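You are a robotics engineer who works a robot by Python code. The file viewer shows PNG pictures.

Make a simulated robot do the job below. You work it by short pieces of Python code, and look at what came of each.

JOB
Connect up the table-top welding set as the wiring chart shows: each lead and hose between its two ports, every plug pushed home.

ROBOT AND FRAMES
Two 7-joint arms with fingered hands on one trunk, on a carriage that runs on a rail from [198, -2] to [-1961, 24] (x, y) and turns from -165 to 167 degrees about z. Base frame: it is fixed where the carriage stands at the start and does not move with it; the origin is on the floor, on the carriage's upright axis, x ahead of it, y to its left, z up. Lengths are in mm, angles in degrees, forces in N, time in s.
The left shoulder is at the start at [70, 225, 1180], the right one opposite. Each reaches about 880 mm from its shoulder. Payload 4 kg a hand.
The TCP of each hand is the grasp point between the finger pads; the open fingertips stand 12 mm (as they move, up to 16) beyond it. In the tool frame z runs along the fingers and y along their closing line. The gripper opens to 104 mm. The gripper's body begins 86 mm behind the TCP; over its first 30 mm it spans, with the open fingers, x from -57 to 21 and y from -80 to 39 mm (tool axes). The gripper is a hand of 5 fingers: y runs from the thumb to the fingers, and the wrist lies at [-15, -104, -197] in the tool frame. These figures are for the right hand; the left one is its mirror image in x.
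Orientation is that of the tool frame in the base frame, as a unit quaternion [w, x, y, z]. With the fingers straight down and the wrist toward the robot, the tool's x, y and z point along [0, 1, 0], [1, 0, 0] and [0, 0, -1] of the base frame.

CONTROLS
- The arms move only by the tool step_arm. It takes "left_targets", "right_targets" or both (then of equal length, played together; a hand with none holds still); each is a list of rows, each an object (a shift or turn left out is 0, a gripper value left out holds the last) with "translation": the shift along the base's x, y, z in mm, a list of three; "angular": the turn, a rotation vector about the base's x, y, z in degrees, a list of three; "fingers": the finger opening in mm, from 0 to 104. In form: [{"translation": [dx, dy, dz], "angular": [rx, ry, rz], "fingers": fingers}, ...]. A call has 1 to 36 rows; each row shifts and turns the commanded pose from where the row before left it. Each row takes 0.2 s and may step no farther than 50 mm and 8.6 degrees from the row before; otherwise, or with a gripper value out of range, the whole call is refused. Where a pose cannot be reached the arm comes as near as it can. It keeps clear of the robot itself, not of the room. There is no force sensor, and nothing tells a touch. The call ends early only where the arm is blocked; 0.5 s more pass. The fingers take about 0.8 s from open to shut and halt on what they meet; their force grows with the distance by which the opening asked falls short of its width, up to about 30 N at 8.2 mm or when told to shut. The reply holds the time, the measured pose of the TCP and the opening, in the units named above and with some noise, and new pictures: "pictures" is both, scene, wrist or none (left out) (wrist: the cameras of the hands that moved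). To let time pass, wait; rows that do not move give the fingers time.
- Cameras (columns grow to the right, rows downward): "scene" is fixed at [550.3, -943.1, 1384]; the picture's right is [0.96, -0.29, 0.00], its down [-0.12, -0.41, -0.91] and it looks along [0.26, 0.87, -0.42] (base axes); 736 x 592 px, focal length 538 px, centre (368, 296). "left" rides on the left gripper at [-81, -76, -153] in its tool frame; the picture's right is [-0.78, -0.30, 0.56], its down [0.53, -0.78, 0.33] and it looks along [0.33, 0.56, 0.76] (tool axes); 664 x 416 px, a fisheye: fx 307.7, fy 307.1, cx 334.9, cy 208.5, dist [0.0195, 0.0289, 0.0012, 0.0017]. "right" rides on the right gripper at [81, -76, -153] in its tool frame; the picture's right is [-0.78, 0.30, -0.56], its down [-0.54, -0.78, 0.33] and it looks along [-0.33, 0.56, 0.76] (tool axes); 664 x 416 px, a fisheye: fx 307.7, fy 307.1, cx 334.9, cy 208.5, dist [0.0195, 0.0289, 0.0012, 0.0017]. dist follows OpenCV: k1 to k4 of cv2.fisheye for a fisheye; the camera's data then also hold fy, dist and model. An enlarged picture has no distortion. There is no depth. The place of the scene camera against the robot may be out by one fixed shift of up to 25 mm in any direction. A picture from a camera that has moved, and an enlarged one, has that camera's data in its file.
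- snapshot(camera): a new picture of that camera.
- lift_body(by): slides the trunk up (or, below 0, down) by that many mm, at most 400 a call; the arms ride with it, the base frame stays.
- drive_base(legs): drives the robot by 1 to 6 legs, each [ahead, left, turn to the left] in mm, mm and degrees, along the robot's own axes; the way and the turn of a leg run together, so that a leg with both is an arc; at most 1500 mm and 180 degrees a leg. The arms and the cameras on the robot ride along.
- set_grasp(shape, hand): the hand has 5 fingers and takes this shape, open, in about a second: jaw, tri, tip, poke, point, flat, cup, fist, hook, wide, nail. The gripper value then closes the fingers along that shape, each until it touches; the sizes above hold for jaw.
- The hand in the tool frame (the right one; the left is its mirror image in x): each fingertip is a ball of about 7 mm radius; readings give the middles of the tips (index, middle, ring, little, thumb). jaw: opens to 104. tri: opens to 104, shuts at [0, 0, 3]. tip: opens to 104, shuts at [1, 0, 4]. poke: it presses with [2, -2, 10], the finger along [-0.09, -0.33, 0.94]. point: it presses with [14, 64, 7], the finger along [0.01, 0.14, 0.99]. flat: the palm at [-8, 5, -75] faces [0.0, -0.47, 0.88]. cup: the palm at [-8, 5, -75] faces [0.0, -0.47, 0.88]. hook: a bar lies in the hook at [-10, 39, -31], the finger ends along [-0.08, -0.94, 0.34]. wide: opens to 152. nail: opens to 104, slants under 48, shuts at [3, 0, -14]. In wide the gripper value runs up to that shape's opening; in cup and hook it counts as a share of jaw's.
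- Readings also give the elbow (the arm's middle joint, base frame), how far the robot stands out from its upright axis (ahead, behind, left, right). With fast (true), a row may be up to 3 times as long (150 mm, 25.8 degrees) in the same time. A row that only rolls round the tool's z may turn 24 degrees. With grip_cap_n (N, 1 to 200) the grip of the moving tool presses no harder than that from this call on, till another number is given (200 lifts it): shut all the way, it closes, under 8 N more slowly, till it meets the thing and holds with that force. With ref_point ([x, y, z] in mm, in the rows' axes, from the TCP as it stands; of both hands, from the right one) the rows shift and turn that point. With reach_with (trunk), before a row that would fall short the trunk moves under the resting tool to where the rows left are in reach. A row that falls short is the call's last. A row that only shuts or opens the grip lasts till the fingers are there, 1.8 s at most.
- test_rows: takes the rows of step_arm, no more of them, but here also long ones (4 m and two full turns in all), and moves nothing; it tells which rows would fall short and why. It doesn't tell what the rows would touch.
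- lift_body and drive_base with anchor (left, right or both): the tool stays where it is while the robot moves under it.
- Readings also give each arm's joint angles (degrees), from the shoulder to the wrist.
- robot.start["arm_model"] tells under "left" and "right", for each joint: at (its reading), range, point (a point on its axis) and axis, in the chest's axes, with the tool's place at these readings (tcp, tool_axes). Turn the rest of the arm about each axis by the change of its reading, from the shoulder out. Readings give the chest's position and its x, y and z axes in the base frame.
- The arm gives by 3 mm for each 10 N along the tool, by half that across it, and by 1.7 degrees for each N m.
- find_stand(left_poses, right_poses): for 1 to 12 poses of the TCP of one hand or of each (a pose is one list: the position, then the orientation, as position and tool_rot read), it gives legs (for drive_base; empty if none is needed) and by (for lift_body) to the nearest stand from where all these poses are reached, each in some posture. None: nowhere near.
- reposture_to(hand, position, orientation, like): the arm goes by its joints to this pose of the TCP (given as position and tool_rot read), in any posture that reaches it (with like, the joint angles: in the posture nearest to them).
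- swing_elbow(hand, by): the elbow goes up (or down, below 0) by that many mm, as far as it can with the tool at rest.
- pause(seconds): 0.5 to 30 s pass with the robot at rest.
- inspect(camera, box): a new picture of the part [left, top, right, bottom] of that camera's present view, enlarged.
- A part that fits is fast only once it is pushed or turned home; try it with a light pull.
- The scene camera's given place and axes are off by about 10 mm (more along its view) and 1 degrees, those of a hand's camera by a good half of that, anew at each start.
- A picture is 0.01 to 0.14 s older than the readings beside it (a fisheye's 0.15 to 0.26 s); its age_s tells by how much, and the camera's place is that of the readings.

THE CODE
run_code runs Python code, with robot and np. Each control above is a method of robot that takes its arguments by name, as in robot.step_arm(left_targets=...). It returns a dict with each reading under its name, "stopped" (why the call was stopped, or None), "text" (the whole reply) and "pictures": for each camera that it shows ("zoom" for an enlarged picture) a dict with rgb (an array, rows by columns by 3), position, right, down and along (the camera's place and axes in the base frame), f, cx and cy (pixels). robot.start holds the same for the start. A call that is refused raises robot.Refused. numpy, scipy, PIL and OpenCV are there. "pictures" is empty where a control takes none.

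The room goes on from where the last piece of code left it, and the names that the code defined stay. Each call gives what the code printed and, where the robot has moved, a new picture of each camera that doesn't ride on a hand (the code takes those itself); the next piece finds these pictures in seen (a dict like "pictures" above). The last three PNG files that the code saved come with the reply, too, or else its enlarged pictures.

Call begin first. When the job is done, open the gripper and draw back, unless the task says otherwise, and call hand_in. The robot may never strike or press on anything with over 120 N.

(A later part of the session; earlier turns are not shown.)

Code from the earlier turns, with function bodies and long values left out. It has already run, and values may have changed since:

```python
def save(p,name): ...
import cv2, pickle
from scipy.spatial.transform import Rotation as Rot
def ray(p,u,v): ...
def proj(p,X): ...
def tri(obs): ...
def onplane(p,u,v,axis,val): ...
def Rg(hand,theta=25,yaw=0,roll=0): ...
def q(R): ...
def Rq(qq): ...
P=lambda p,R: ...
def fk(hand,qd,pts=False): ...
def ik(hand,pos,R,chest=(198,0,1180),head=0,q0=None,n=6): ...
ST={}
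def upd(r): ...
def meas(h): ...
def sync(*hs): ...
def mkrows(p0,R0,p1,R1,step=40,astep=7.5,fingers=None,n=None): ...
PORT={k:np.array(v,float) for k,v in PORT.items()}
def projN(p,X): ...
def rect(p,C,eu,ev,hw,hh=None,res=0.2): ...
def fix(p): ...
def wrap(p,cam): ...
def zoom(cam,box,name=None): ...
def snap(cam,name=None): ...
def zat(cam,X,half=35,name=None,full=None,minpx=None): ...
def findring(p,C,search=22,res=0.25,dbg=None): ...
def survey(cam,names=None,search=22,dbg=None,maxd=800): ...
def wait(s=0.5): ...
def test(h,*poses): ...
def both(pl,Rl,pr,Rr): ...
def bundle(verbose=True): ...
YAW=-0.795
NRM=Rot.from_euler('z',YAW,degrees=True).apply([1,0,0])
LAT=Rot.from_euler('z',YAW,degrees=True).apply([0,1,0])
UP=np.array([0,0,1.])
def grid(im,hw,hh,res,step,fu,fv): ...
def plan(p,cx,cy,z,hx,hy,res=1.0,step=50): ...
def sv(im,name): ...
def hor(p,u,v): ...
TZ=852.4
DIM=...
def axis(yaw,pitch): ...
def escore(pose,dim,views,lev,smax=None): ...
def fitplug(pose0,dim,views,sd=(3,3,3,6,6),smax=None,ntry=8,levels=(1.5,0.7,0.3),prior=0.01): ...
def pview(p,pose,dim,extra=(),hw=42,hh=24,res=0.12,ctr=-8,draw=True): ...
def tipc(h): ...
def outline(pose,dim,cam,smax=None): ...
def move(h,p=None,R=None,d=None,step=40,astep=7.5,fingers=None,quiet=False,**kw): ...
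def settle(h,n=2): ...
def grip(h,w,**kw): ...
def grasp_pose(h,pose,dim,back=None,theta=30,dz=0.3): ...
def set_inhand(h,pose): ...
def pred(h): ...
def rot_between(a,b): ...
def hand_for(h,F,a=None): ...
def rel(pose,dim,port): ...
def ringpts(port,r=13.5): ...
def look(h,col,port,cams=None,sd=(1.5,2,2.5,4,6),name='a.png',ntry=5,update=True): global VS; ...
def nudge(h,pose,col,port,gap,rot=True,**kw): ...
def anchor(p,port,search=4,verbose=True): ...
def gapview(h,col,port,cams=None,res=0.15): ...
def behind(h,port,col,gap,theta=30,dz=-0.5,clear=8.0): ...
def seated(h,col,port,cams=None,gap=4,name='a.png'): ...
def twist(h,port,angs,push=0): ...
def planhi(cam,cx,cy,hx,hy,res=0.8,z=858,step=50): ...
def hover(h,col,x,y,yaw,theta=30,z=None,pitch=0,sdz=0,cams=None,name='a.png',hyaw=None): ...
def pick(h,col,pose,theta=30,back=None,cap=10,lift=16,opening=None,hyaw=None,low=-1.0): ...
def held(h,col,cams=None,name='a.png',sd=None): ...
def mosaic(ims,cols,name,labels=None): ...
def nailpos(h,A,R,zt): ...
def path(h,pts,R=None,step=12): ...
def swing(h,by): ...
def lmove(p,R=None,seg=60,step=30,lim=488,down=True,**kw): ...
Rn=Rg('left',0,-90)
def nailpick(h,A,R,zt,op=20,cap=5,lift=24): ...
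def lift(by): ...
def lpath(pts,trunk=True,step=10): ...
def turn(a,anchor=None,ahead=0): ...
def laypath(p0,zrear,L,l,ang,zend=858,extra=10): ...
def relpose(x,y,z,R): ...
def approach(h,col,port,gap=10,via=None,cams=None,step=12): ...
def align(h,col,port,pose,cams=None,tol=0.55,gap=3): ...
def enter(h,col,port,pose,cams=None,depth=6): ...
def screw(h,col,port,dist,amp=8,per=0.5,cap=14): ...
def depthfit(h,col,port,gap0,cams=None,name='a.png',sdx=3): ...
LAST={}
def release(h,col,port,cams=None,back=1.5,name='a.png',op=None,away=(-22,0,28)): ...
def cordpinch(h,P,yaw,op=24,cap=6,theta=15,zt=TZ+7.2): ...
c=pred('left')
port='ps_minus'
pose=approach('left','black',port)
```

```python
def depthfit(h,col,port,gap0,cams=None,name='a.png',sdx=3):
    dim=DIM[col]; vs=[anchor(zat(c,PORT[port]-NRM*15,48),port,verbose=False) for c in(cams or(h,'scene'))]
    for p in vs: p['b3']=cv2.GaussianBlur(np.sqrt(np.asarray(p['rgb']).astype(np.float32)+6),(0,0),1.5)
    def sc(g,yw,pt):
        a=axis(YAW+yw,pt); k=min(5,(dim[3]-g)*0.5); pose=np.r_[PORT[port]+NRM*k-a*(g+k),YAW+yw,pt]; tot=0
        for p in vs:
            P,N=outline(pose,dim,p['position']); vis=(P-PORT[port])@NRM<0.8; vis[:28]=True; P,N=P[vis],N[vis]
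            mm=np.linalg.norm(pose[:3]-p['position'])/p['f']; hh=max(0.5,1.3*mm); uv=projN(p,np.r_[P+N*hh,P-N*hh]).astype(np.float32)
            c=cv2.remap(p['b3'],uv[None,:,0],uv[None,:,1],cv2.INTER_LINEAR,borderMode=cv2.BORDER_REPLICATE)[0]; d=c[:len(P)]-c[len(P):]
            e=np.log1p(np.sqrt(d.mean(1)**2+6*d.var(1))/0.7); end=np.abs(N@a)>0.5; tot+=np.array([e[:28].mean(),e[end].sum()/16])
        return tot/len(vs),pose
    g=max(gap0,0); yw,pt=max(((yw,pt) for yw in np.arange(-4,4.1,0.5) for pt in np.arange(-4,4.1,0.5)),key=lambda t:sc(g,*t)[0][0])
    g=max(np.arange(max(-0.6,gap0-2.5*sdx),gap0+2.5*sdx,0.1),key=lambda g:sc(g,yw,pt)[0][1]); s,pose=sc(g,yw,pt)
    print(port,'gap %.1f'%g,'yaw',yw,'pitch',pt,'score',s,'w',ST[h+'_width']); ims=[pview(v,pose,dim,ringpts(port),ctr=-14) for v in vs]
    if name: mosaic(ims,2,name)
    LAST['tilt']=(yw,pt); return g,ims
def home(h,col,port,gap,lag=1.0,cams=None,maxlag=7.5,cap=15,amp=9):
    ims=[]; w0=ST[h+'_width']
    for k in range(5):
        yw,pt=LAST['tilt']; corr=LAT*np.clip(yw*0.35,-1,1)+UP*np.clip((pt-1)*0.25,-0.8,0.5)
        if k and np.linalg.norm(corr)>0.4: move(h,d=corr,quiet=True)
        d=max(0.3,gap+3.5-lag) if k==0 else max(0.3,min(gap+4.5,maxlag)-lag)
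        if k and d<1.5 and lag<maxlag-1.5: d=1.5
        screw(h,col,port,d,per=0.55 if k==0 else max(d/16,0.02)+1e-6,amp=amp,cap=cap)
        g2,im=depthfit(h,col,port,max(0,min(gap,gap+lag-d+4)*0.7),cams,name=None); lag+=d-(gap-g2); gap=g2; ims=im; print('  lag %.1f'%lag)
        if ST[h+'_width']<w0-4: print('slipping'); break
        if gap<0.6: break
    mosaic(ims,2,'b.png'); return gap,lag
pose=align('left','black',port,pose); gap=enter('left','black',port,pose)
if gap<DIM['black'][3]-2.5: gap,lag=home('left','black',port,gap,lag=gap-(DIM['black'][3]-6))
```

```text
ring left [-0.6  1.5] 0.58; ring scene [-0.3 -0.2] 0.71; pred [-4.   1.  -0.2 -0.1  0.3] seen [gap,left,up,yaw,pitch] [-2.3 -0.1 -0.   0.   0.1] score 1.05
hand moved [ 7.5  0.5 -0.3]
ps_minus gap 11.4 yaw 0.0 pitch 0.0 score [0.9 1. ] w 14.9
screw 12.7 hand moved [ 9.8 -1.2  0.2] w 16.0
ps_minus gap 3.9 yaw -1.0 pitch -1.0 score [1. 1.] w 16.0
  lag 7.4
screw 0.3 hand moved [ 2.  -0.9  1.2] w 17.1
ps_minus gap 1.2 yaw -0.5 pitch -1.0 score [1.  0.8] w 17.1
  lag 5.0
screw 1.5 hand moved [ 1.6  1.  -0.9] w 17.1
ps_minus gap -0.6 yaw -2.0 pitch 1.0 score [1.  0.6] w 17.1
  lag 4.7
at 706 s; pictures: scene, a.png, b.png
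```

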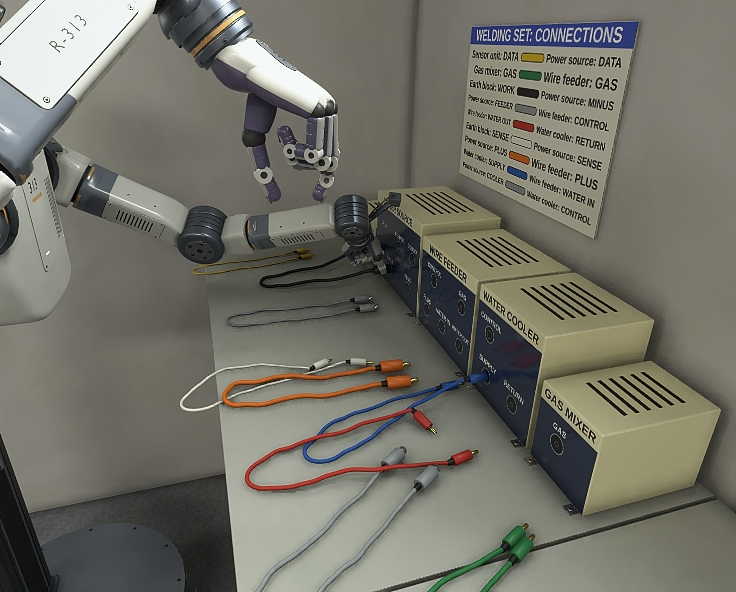

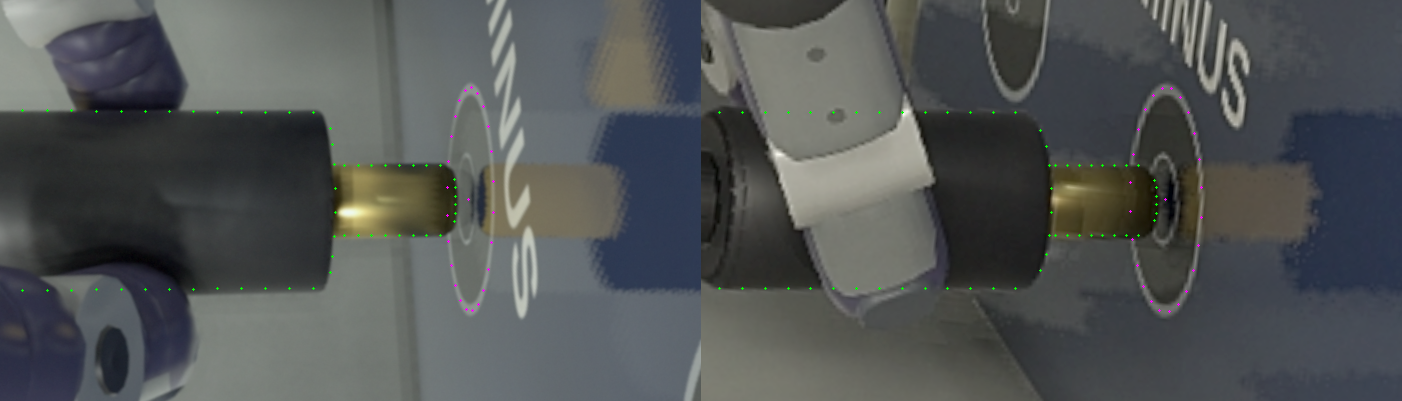

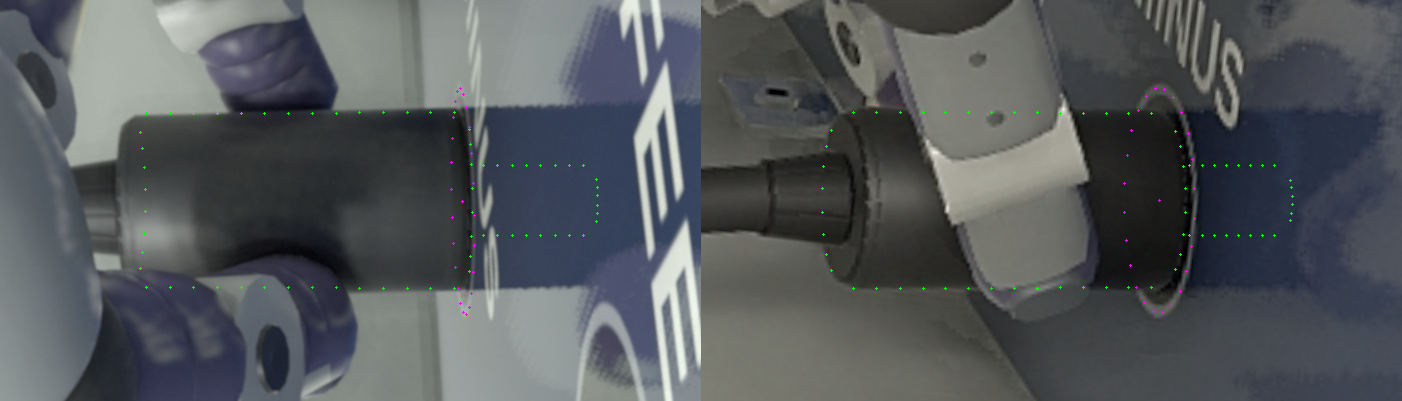

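```python
release('left','black',port,name='b.png',back=2.5)
move('left',[860,190,1000]); lmove([740,170,1050],Rn); wait(); sv(planhi('left',720,0,260,280,res=0.6),'a.png'); print(ST['left_joint angles'])
```

```text
width 35.5 [[-0.1, 24.5, 4.0], [0.9, -26.0, 2.9]]
ps_minus gap -0.4 yaw 0.5 pitch -1.0 score [1.2 1.2] w 35.5
left at [860.4 189.2 999.4] err [ 0.4 -0.8 -0.6] [-0.2 -0.  -0.2] w 35.5  
["left hand out of reach, approached as far as the arm can: row 1 (row 1: the arm would meet the robot's body; short by 8.0 mm and 5.0 degrees)"]
left at [ 758.7  172.7 1043. ] err [18.7  2.7 -7. ] [-3.6 -3.3 14.3] w 35.5 BAD [41.7, -14.2, 1.0, 115.4, -22.8, -115.6, 2.9]
[41.7, -14.2, 0.9, 115.4, -22.7, -115.6, 3.0]
at 718 s; pictures: scene, b.png, a.png
```

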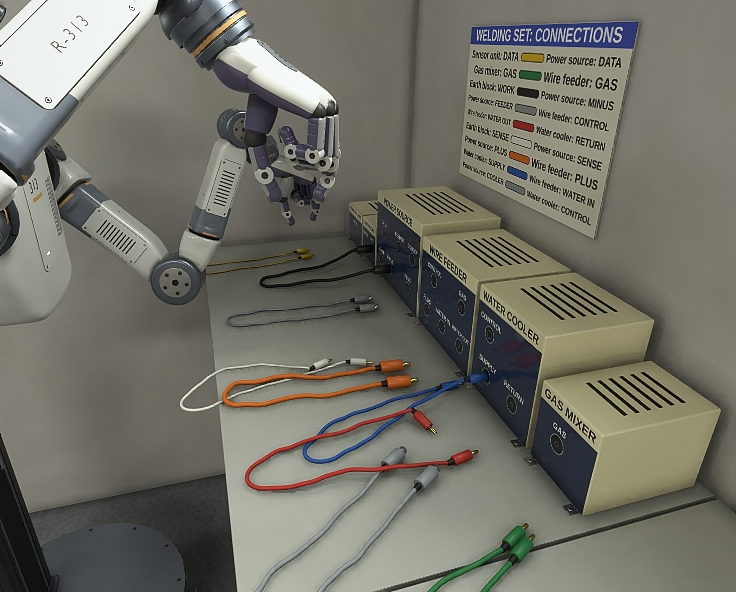

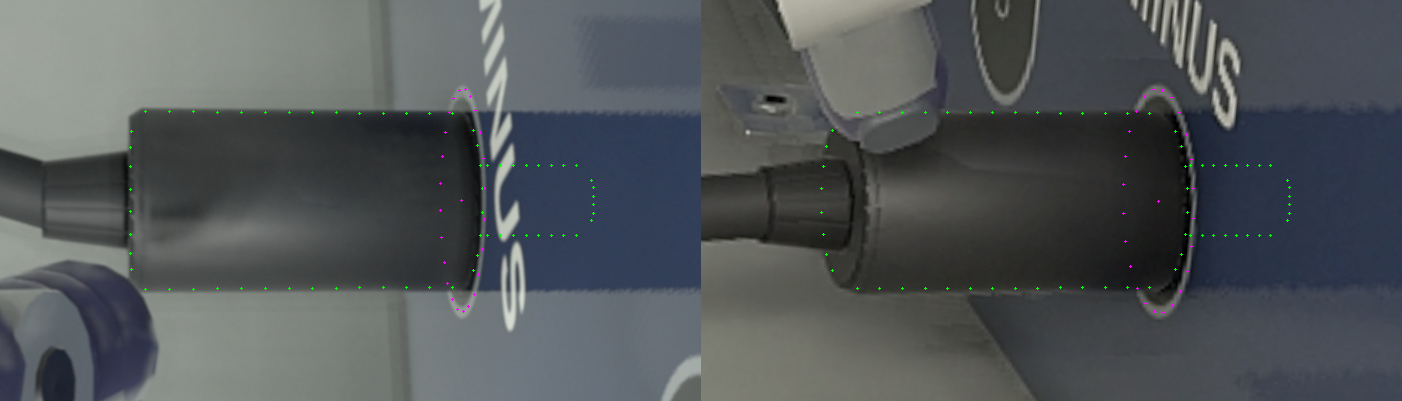

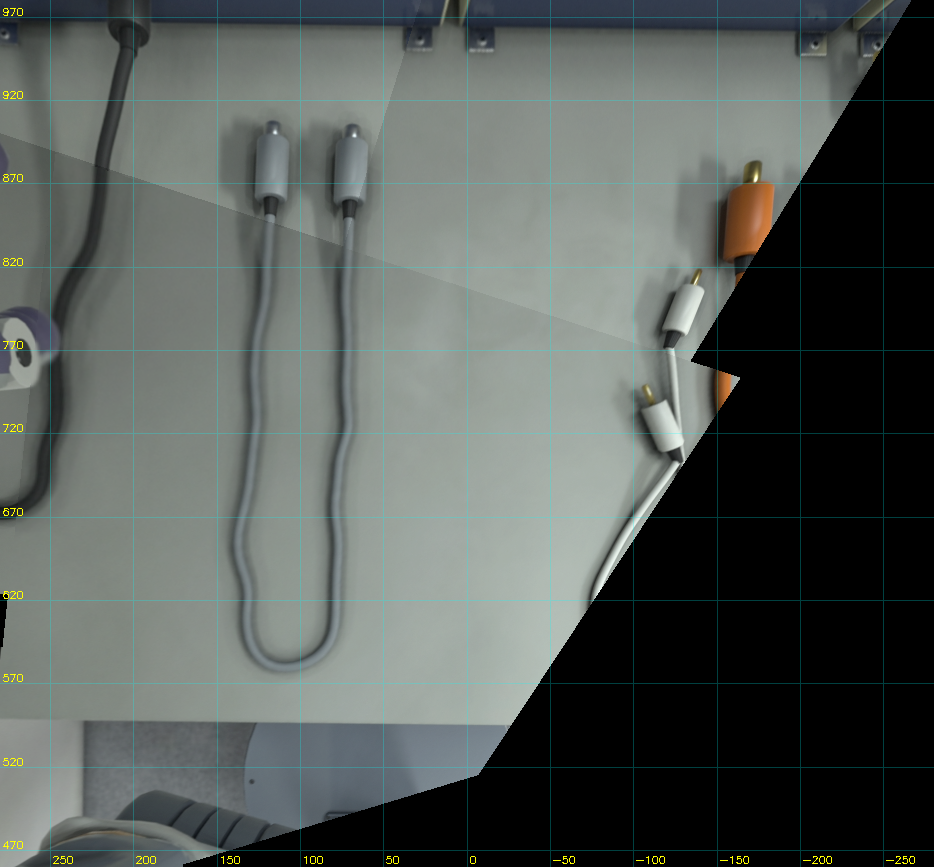

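```python
move('left',[790,200,1090],meas('left')[1])
r=upd(robot.reposture_to(hand='left',position=[820,200,1090],orientation=q(Rg('left',25,-15)),like=[100,42,-92,105,55,-108,140])); print(ST['left_joint angles'],ST['left_elbow'],meas('left')[0])
pose=hover('left','grey',896,117,0); print(ST['left_joint angles'],ST['left_elbow'])
```

```text
["left hand out of reach, approached as far as the arm can: row 1 (row 1: the arm would meet the robot's body; short by 24.0 mm and 0.0 degrees)"]
left at [ 762.2  176.5 1048.5] err [-27.8 -23.5 -41.5] [0. 0. 0.] w 35.5 BAD [43.1, -15.1, 2.6, 114.6, -23.8, -115.4, 1.2]
[97.8, 35.8, -86.5, 100.0, 54.7, -109.1, 138.2] [548.0, 407.1, 1223.1] [ 821.1  200.5 1091. ]
grey [896.4 116.3 862.4  -1.4   0. ] score 0.65
[84.2, 15.8, -97.3, 82.0, 46.8, -106.3, 165.2] [594.1, 294.9, 1143.7]
at 725 s; pictures: scene, a.png
```

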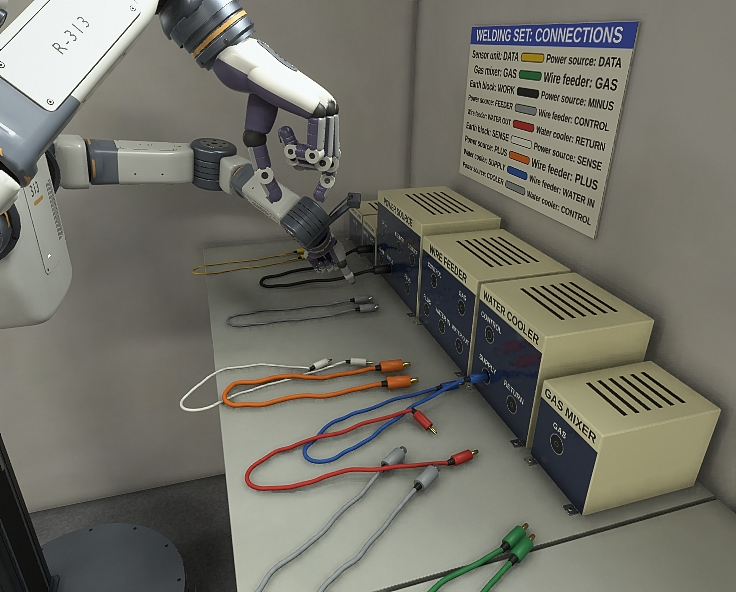

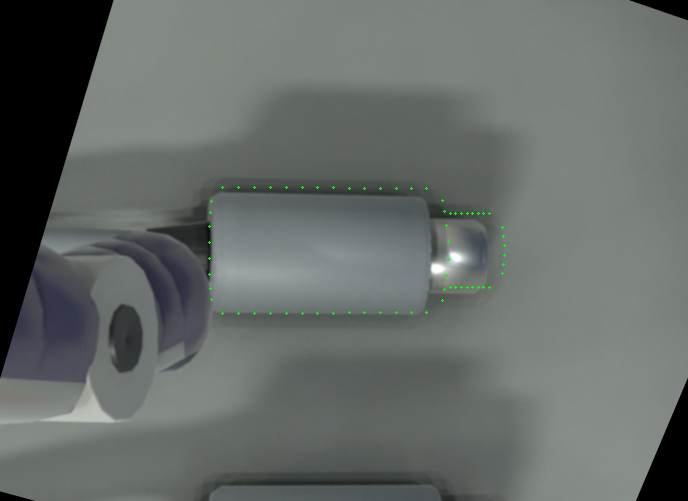

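```python
DIM['grey']=(9.4,34,5.9,10.3)
pose=hover('left','grey',894,115.5,-1,name='b.png')
def putdown(h,col,F,yaw,lift=50):
    p,R=hand_for(h,[F[0],F[1],TZ+DIM[col][0]+0.5],axis(yaw,0)); p[2]=max(p[2],863.5)
    move(h,[p[0],p[1],meas(h)[0][2]],R,step=10,astep=4,quiet=True); move(h,p,R,step=6,quiet=True); grip(h,2*DIM[col][0]+12); move(h,d=[0,0,lift],step=15,quiet=True)
pick('left','grey',pose,lift=10); putdown('left','grey',[868,160],5)
move('left',[800,220,980],Rg('left',25,-15)); wait(); sv(planhi('left',820,130,130,130,res=0.4,step=20),'a.png')
```

```text
grey [893.8 115.5 861.8  -2.4   0. ] score 0.96
at grasp, err [ 0.   0.7 -0.2]
width 23.8 [[0.7, 19.4, 4.6], [-0.4, -19.5, 2.8]]
width 13.6 [[-0.7, 11.9, 3.8], [0.1, -16.2, 3.4]]
lifted; width 12.7
width 30.5 [[0.0, 23.2, 4.0], [0.4, -25.1, 3.1]]
left at [800.8 218.3 980.5] err [ 0.8 -1.7  0.5] [ 0.  -0.2 -0.1] w 30.5
at 745 s; pictures: scene, b.png, a.png
```

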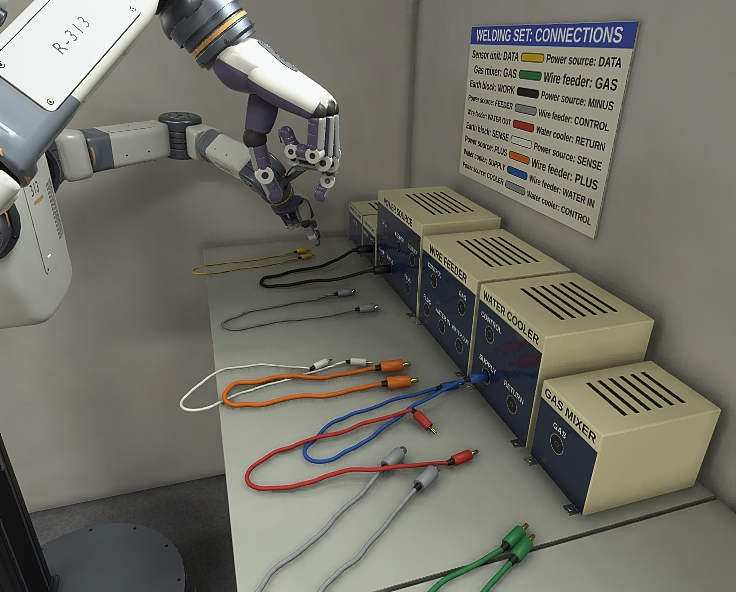

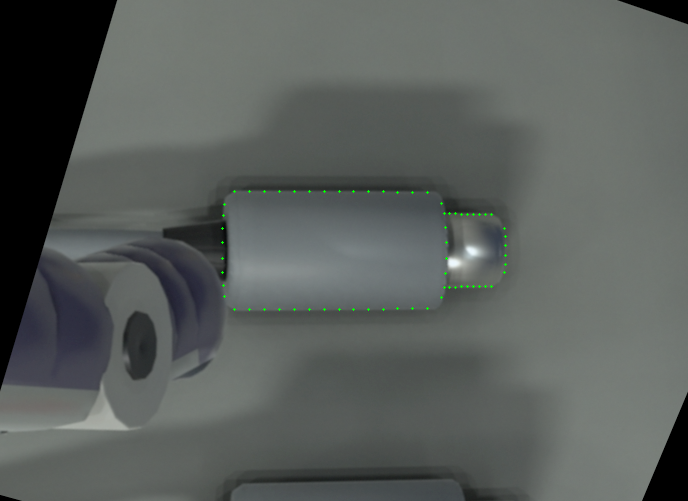

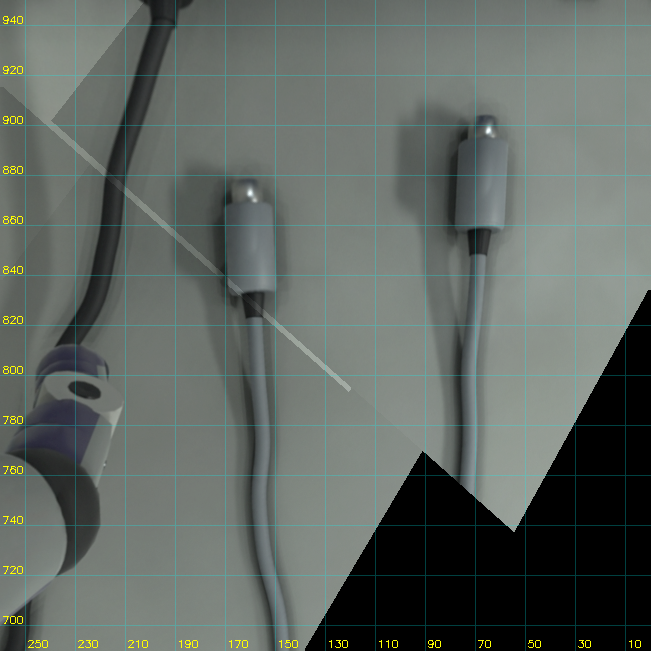

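```python
pose=hover('left','grey',893,66.5,-2,theta=22,name='b.png'); print(ST['left_joint angles'])
pick('left','grey',pose,lift=10,theta=22); putdown('left','grey',[870,112],0)
move('left',[800,220,1000],Rg('left',25,-15)); lmove([800,300,1150],Rg('left',30,0),down=False); lift(60)
upd(robot.set_grasp(shape='nail',hand='right')); grip('right',22)
move('right',[640,-260,1050],Rg('right',0,90)); A=np.array([552,-170,TZ]); Rr=Rg('right',0,90)
move('right',nailpos('right',A,Rr,TZ+75),Rr); settle('right'); print(ST['right_joint angles'],ST['right_elbow'])
z=zat('right',A+[10,0,5],80); sv(plan(z,555,-160,860,75,75,res=0.25,step=10),'a.png'); sv(planhi('right',680,-120,230,170,res=0.6),'c.png')
```

```text
grey [891.4  68.1 861.8  -2.7   0. ] score 1.05
[85.4, 7.8, -95.6, 72.5, 53.3, -107.9, 157.4]
at grasp, err [-1.1 -1.4  0.1]
width 23.4 [[-0.5, 18.6, 4.7], [-0.4, -19.9, 2.4]]
width 15.2 [[-1.1, 12.3, 3.4], [-0.2, -15.3, 3.0]]
lifted; width 13.5
width 31.2 [[-0.4, 23.3, 3.9], [0.3, -24.0, 2.7]]
left at [ 800.1  226.7 1003.2] err [0.1 6.7 3.2] [ 0.1  0.3 -0.2] w 31.2  
left at [ 801.1  298.  1147.4] elbow [499.1, 448.5, 1272.1]
chest [191.9, -2.5, 1241.6]
width 21.4 [[3.2, 17.1, -14.3], [2.0, -17.9, -15.0]]
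right at [ 641.1 -258.9 1047.4] err [ 1.1  1.1 -2.6] [ 0.2 -0.1  0.2] w 21.9  
['right hand out of reach, approached as far as the arm can: row 3 (row 3: joint 4 at its end (1 is at the shoulder); short by 24.0 mm and 0.0 degrees)']
right at [ 599.5 -218.7  985.6] err [ 47.5 -46.2  72.2] [-0.4 -0.1  0.1] w 22.0 BAD [90.9, 67.7, -107.6, 143.9, 38.9, -74.4, 85.6]
[90.9, 67.7, -107.6, 143.8, 39.0, -74.4, 85.5] [406.3, -534.3, 1241.8]
at 779 s; pictures: scene, b.png, a.png, c.png
```

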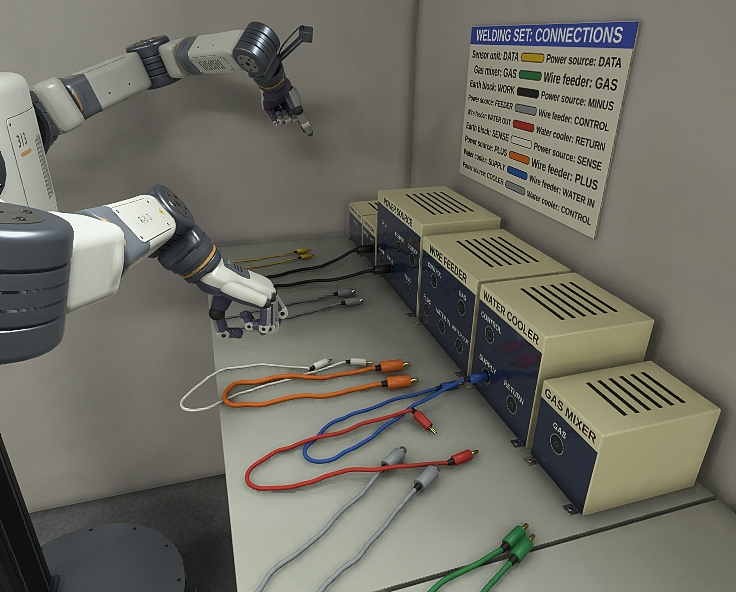

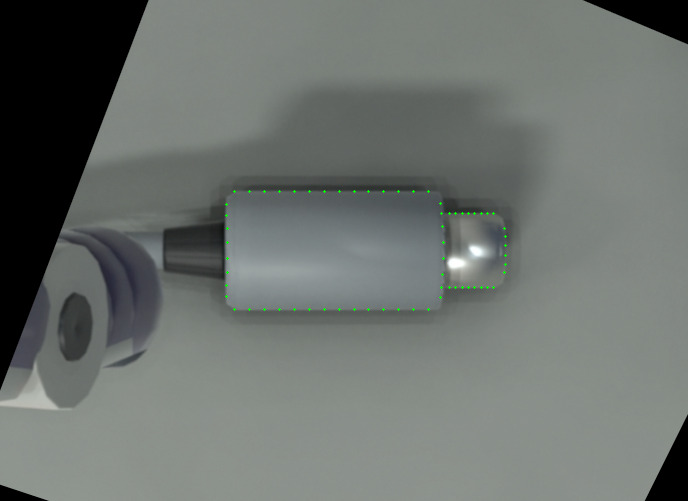

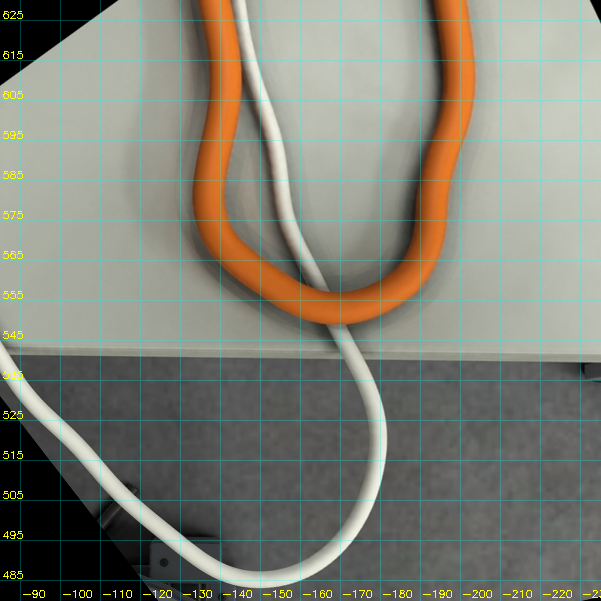

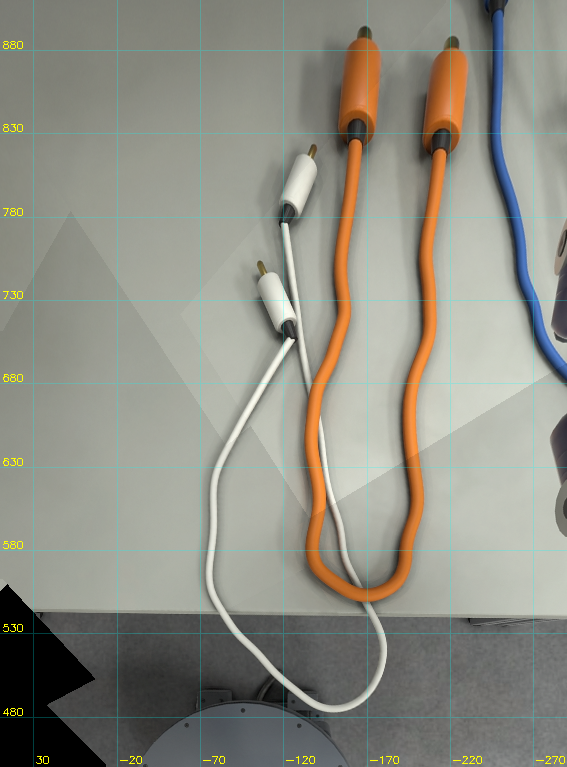

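```python
move('right',[680,-330,1080],Rr); upd(robot.set_grasp(shape='tip',hand='right')); move('right',[680,-420,1200],Rg('right',0,80))
lmove([760,150,1120],Rn,down=False); upd(robot.set_grasp(shape='nail',hand='left')); grip('left',20)
turn(0,ahead=-100); turn(-22); lift(80)
A=np.array([485,-150,TZ]); print(test('left',([560,-120,1050],Rn),(nailpos('left',A,Rn,TZ+70),Rn),(nailpos('left',A,Rn,TZ-10),Rn)))
```

```text
right at [ 680.5 -329.9 1078.9] err [ 0.5  0.1 -1.1] [ 0.2 -0.1  0.1] w 22.0  
right at [ 679.3 -419.7 1200.3] err [-0.7  0.3  0.3] [0.3 0.2 0. ] w 98.6  
left at [ 760.9  150.2 1121.8] elbow [506.9, 447.1, 1314.5]
width 20.6 [[-3.4, 17.1, -13.7], [-3.5, -16.8, -15.1]]
base [90.7, 1.3, -0.1] L [ 660.7  151.6 1123.2] [408.4, 453.1, 1316.9] R [ 578.8 -417.6 1201.5] [218.5, -559.4, 1273.0]
base [91.6, -0.0, -22.9] L [ 678.6  -79.1 1120.1] [556.5, 295.0, 1317.9] R [ 383.3 -571.9 1201.7] [-7.0, -567.6, 1271.4]
chest [92.5, -0.9, 1321.6]
every row is in reach
at 797 s; pictures: scene
```

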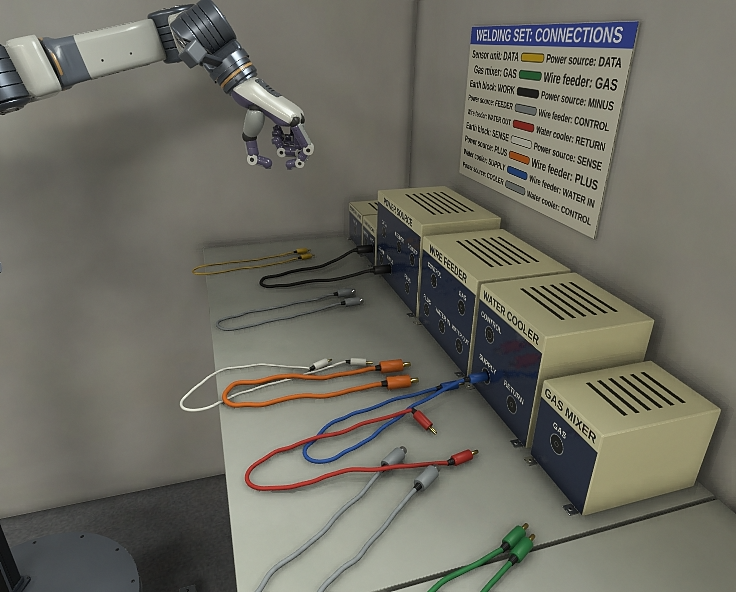

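```python
move('left',[560,-120,1050],Rn); move('left',nailpos('left',A,Rn,TZ+60),Rn); settle('left'); print(ST['left_joint angles'],ST['left_elbow'])
ZL=zat('left',A+[15,0,0],70); ZS=zat('scene',A+[15,0,0],70)
mosaic([plan(ZL,505,-145,852,55,55,res=0.2,step=10),plan(ZS,505,-145,852,55,55,res=0.2,step=10)],2,'a.png'); save(ZS,'b.png')
```

```text
left at [ 560.5 -118.4 1047.6] err [ 0.5  1.6 -2.4] [-0.2 -0.2 -0. ] w 20.6  
left at [ 485.  -146.5  900.4] err [0. 1. 2.] [ 0.4  0.2 -0.2] w 20.6  
[75.1, 11.7, -117.3, 111.3, 36.9, -94.5, 134.9] [562.1, 101.1, 1223.8]
at 802 s; pictures: scene, a.png, b.png
```

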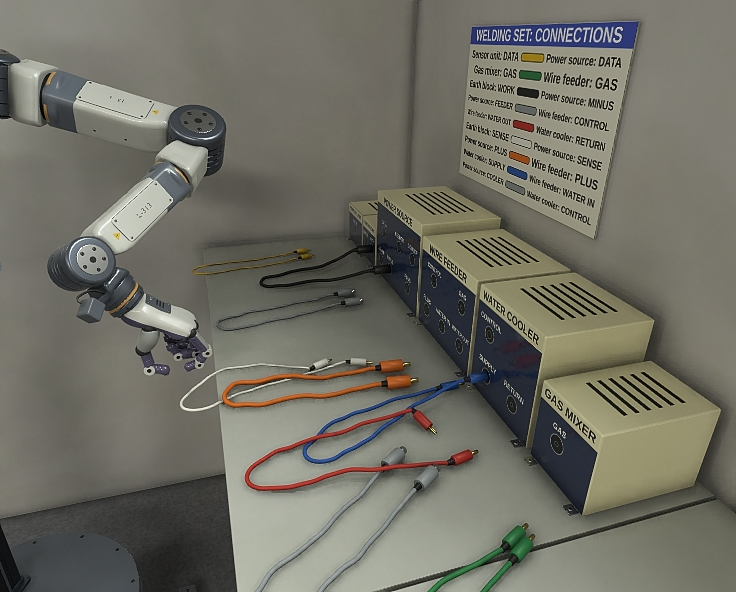

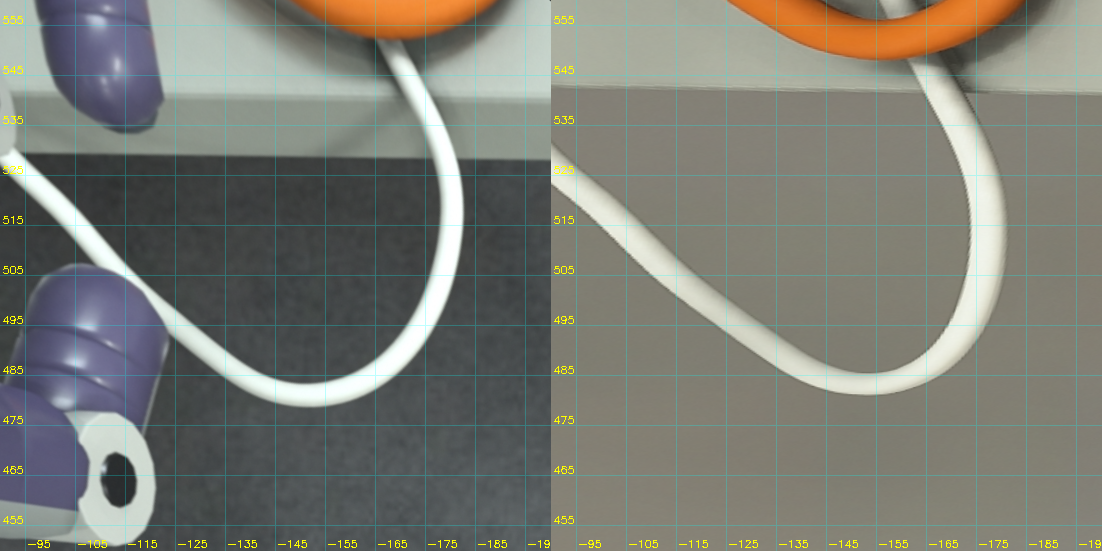

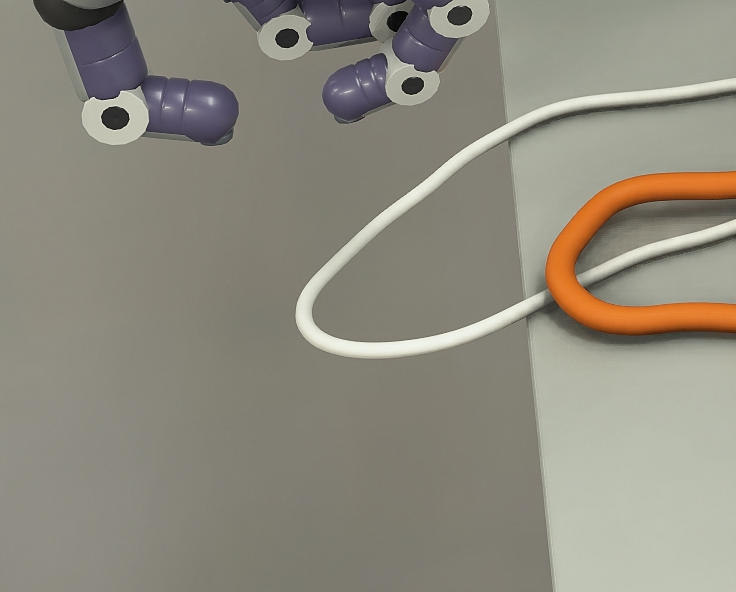

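```python
nailpick('left',[484,-154],Rn,846.5,op=18,lift=12)
```

```text
err [ 1.8 -0.2  1.5] [[ 501.8 -154.6  848.4]
 [ 468.7 -154.5  848.9]]
width 0.1 [[-3.9, 2.2, -14.3], [-2.5, -12.4, -15.7]]
0.1
0.1 [[ 489.2 -156.1  859.8]
 [ 475.1 -155.1  860.4]]
at 812 s; pictures: scene, a.png, b.png
```

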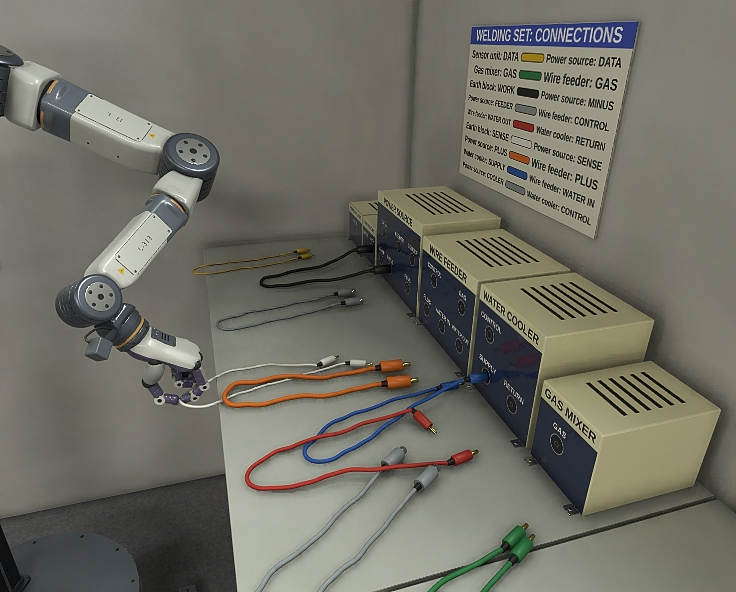

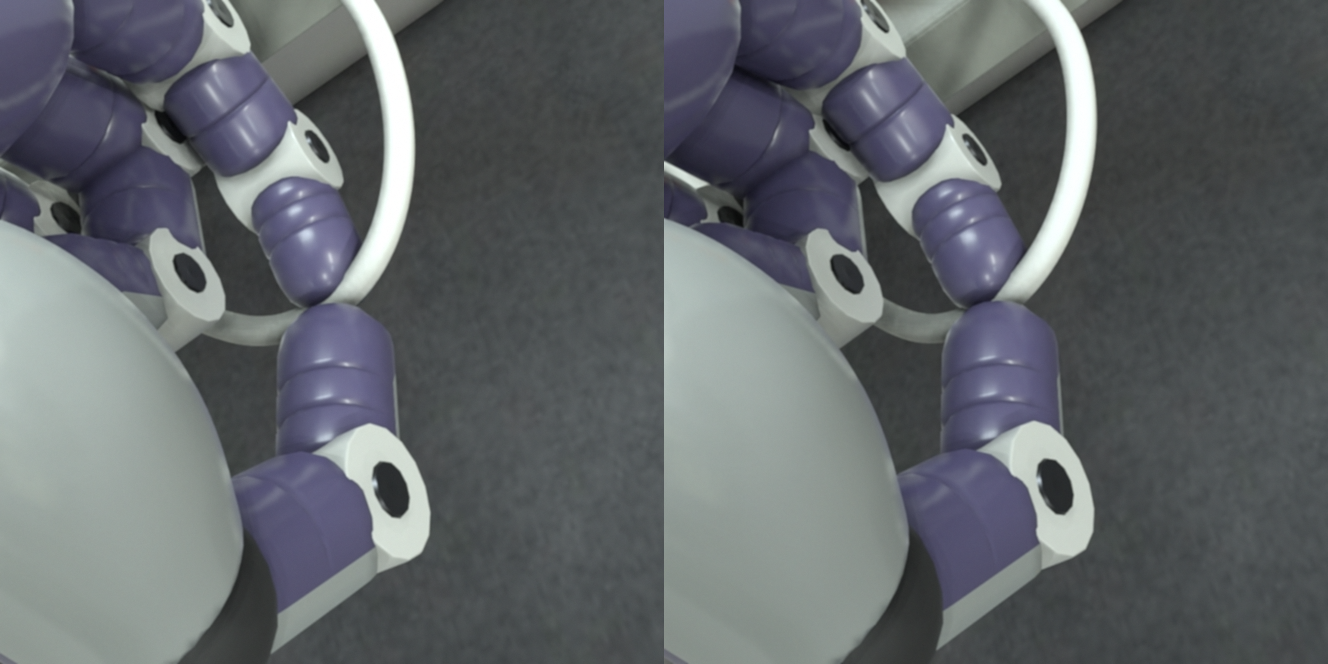

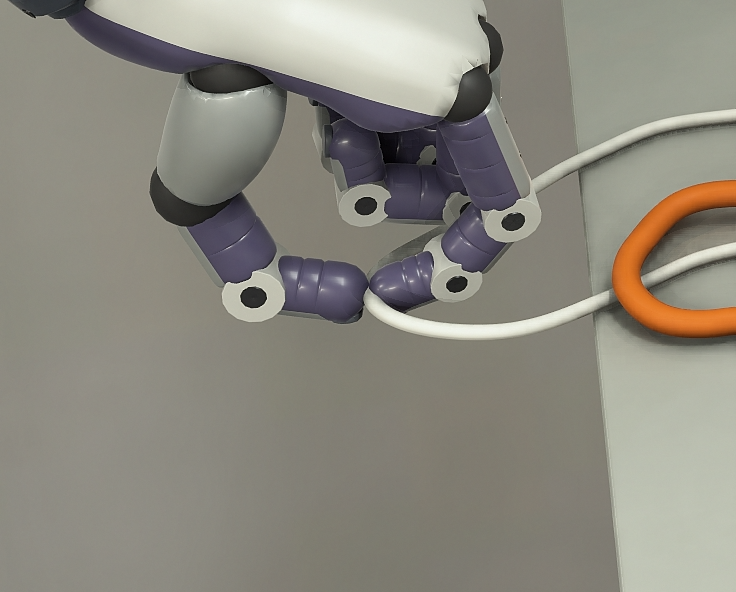

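```python
move('left',d=[0,0,-8],step=4,quiet=True); grip('left',20); wait()
Rw=Rot.from_euler('x',15,degrees=True)*Rn
move('left',nailpos('left',[484,-153],Rw,839),Rw,step=4,astep=3); settle('left'); print(tipc('left'))
a=zat('scene',tipc('left').mean(0),50)['rgb']; b=zat('left',tipc('left').mean(0),45)['rgb']; mosaic([a,b],2,'a.png')
```

```text
width 20.6 [[-3.1, 18.3, -12.6], [-3.7, -18.3, -15.4]]
left at [ 482.7 -147.9  825.1] err [-1.3 -0.9 -1. ] [ 0.1  0.3 -0. ] w 20.3  
[[ 501.  -153.9  836.4]
 [ 464.4 -155.2  839.2]]
at 817 s; pictures: scene, a.png
```

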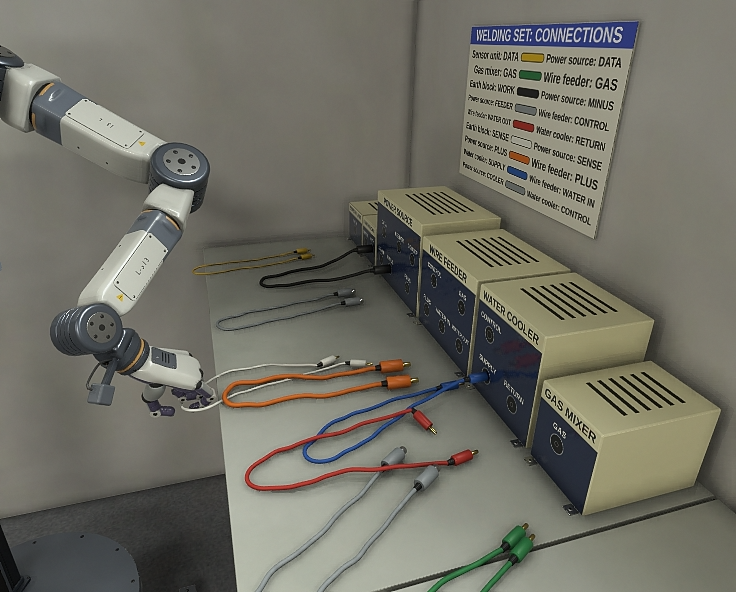

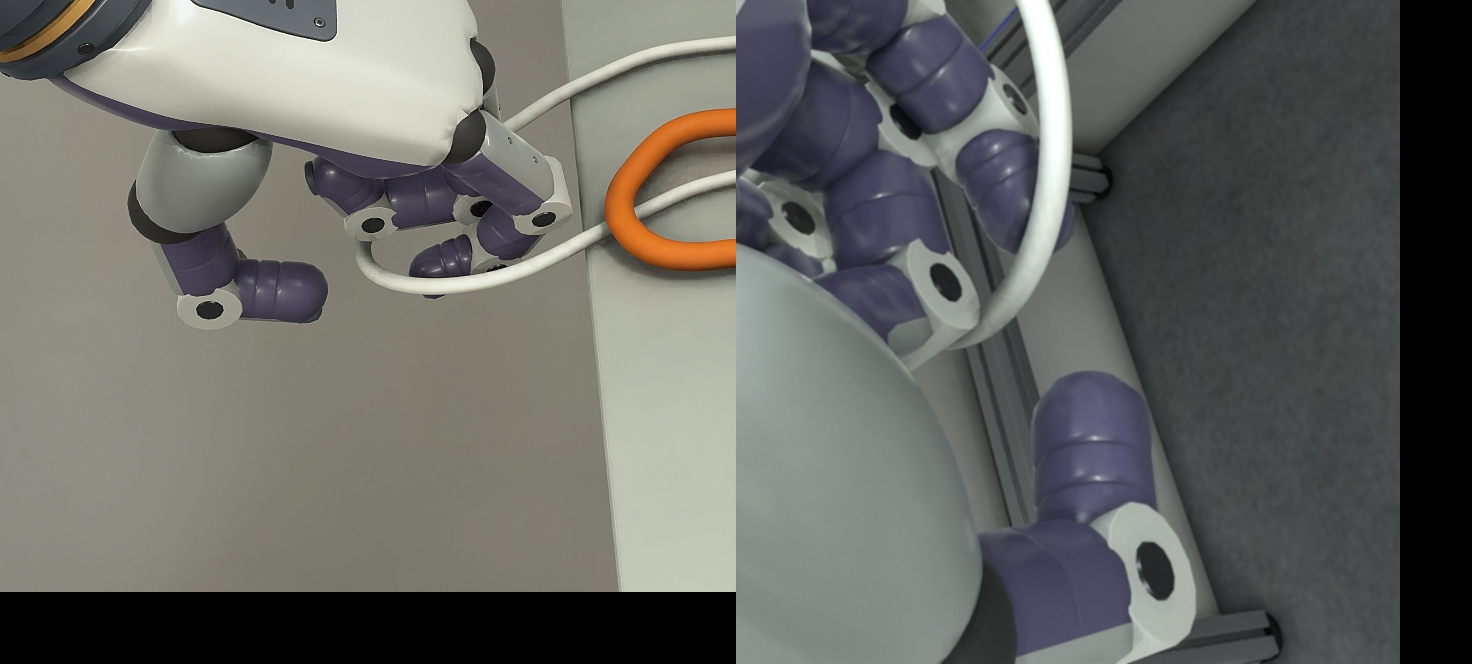

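```python
grip('left',0,grip_cap_n=5); wait(); move('left',d=[-3,0,22],step=6); move('left',nailpos('left',[484,-150],Rn,866),Rn,step=5,astep=3); wait()
ims=[zat('left',tipc('left').mean(0),45)['rgb']]
move('left',d=[8,80,3],step=8); move('left',d=[15,40,25],step=8); wait(); print(ST['left_width'],ST['left_elbow'])
ims.append(zoom('scene',[150,270,420,440])['rgb']); mosaic(ims,2,'a.png')
```

```text
width 0.2 [[-6.0, 3.3, -13.0], [-2.6, -8.2, -13.3]]
left at [ 479.6 -147.4  845. ] err [-0.1  0.1 -2.2] [0. 0. 0.] w 0.2  
left at [ 483.3 -146.8  853.1] err [-0.7  0.7  1.1] [ 0.2 -0.3 -0.2] w 0.2  
left at [490.2 -67.4 856.8] err [-1.4 -0.7  0.8] [0. 0. 0.] w 0.2  
left at [505.3 -26.4 882.6] err [0.1 1.  0.8] [0. 0. 0.] w 0.2  
0.2 [565.5, 223.0, 1219.3]
at 829 s; pictures: scene, a.png
```

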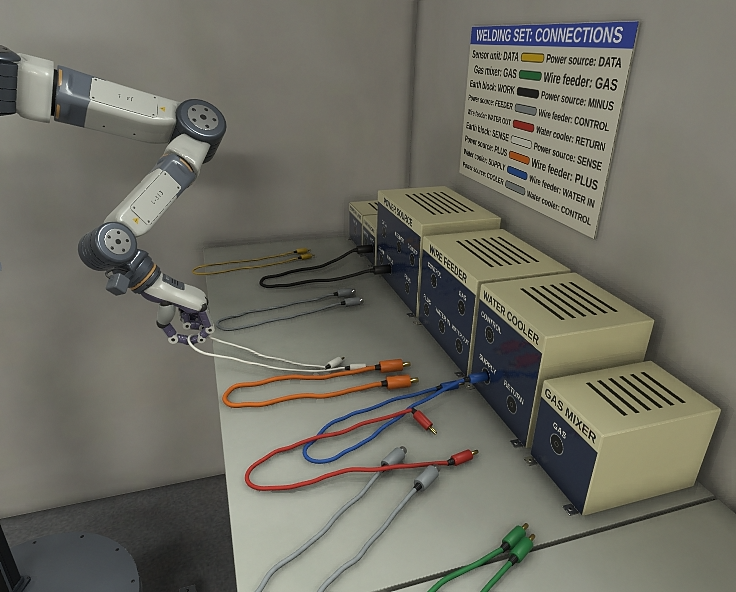

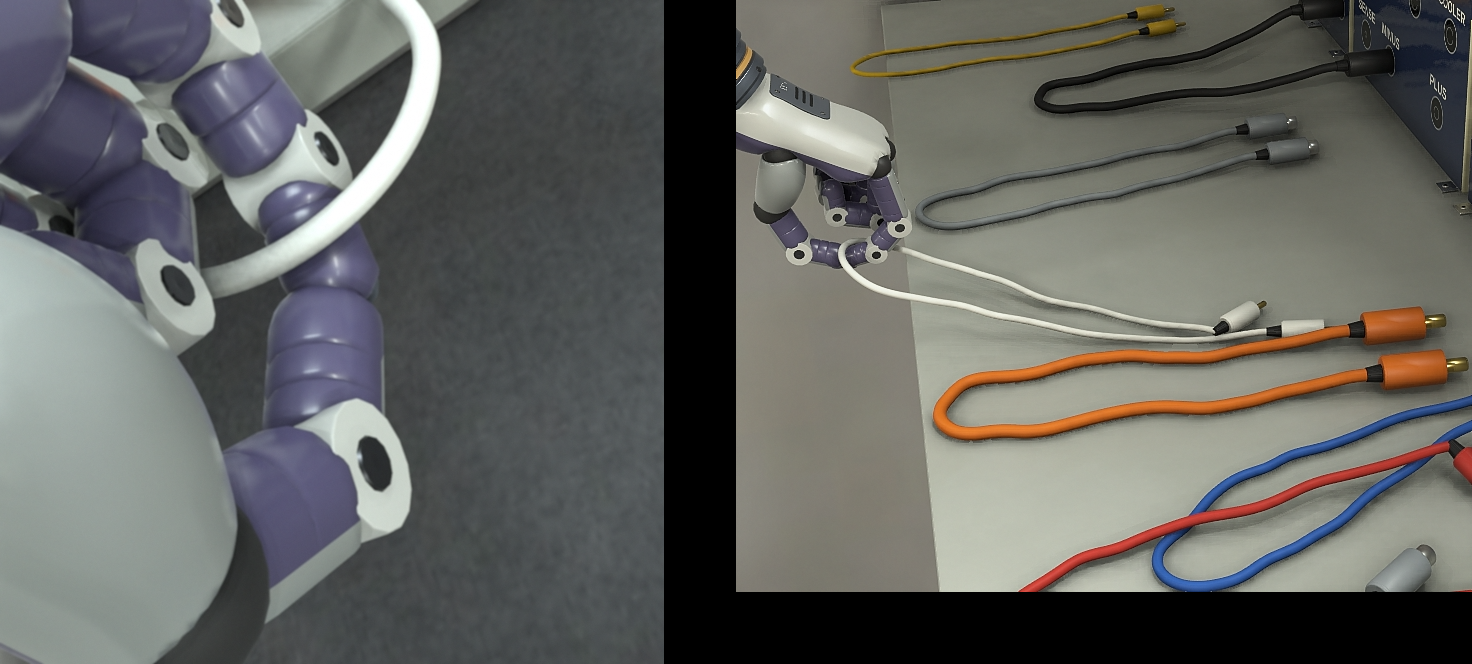

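```python
lift(60); move('left',d=[25,0,20],step=12); lift(55); move('left',d=[55,-5,25],step=12); move('left',[680,-45,1110],step=12); move('left',[720,-45,1160],step=12); move('left',[730,-40,1240],step=12); wait(1)
a=zoom('scene',[170,40,480,400])['rgb']; print(ST['left_elbow'],ST['left_joint angles'])
turn(22.9,'left'); turn(0,'left',ahead=100); print(ST['left_joint angles']); sv(a,'a.png')
```

```text
chest [92.2, -0.9, 1384.2]
left at [531.7 -25.8 962.2] err [ 1.6  2.6 -1.1] [-0.  -0.   0.2] w 0.2  
chest [93.0, -1.3, 1438.9]
left at [ 585.8  -30.8 1044. ] err [-1.7 -1.   1.3] [0. 0. 0.] w 0.2  
left at [ 681.   -43.6 1110.4] err [1.  1.4 0.4] [0. 0. 0.] w 0.2  
left at [ 719.4  -45.2 1158.4] err [-0.6 -0.2 -1.6] [0. 0. 0.] w 0.2  
left at [ 730.9  -40.3 1242.1] err [ 0.9 -0.3  2.1] [-0.1 -0.1 -0.1] w 0.2  
[562.8, 281.5, 1495.7] [104.1, 43.4, -108.6, 105.3, 59.5, -76.7, 90.6]
base [91.9, -0.6, -0.1] L [ 731.   -40.7 1241.6] [493.6, 262.1, 1488.9] R [ 581.5 -416.2 1395.3] [219.3, -558.0, 1470.1]
base [193.5, -0.9, 0.2] L [ 733.1  -41.5 1241.4] [590.1, 282.9, 1508.5] R [ 682.5 -417.5 1394.7] [318.1, -561.4, 1467.0]
[102.1, 13.8, -103.3, 103.6, 61.0, -78.7, 95.8]
at 851 s; pictures: scene, a.png
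```

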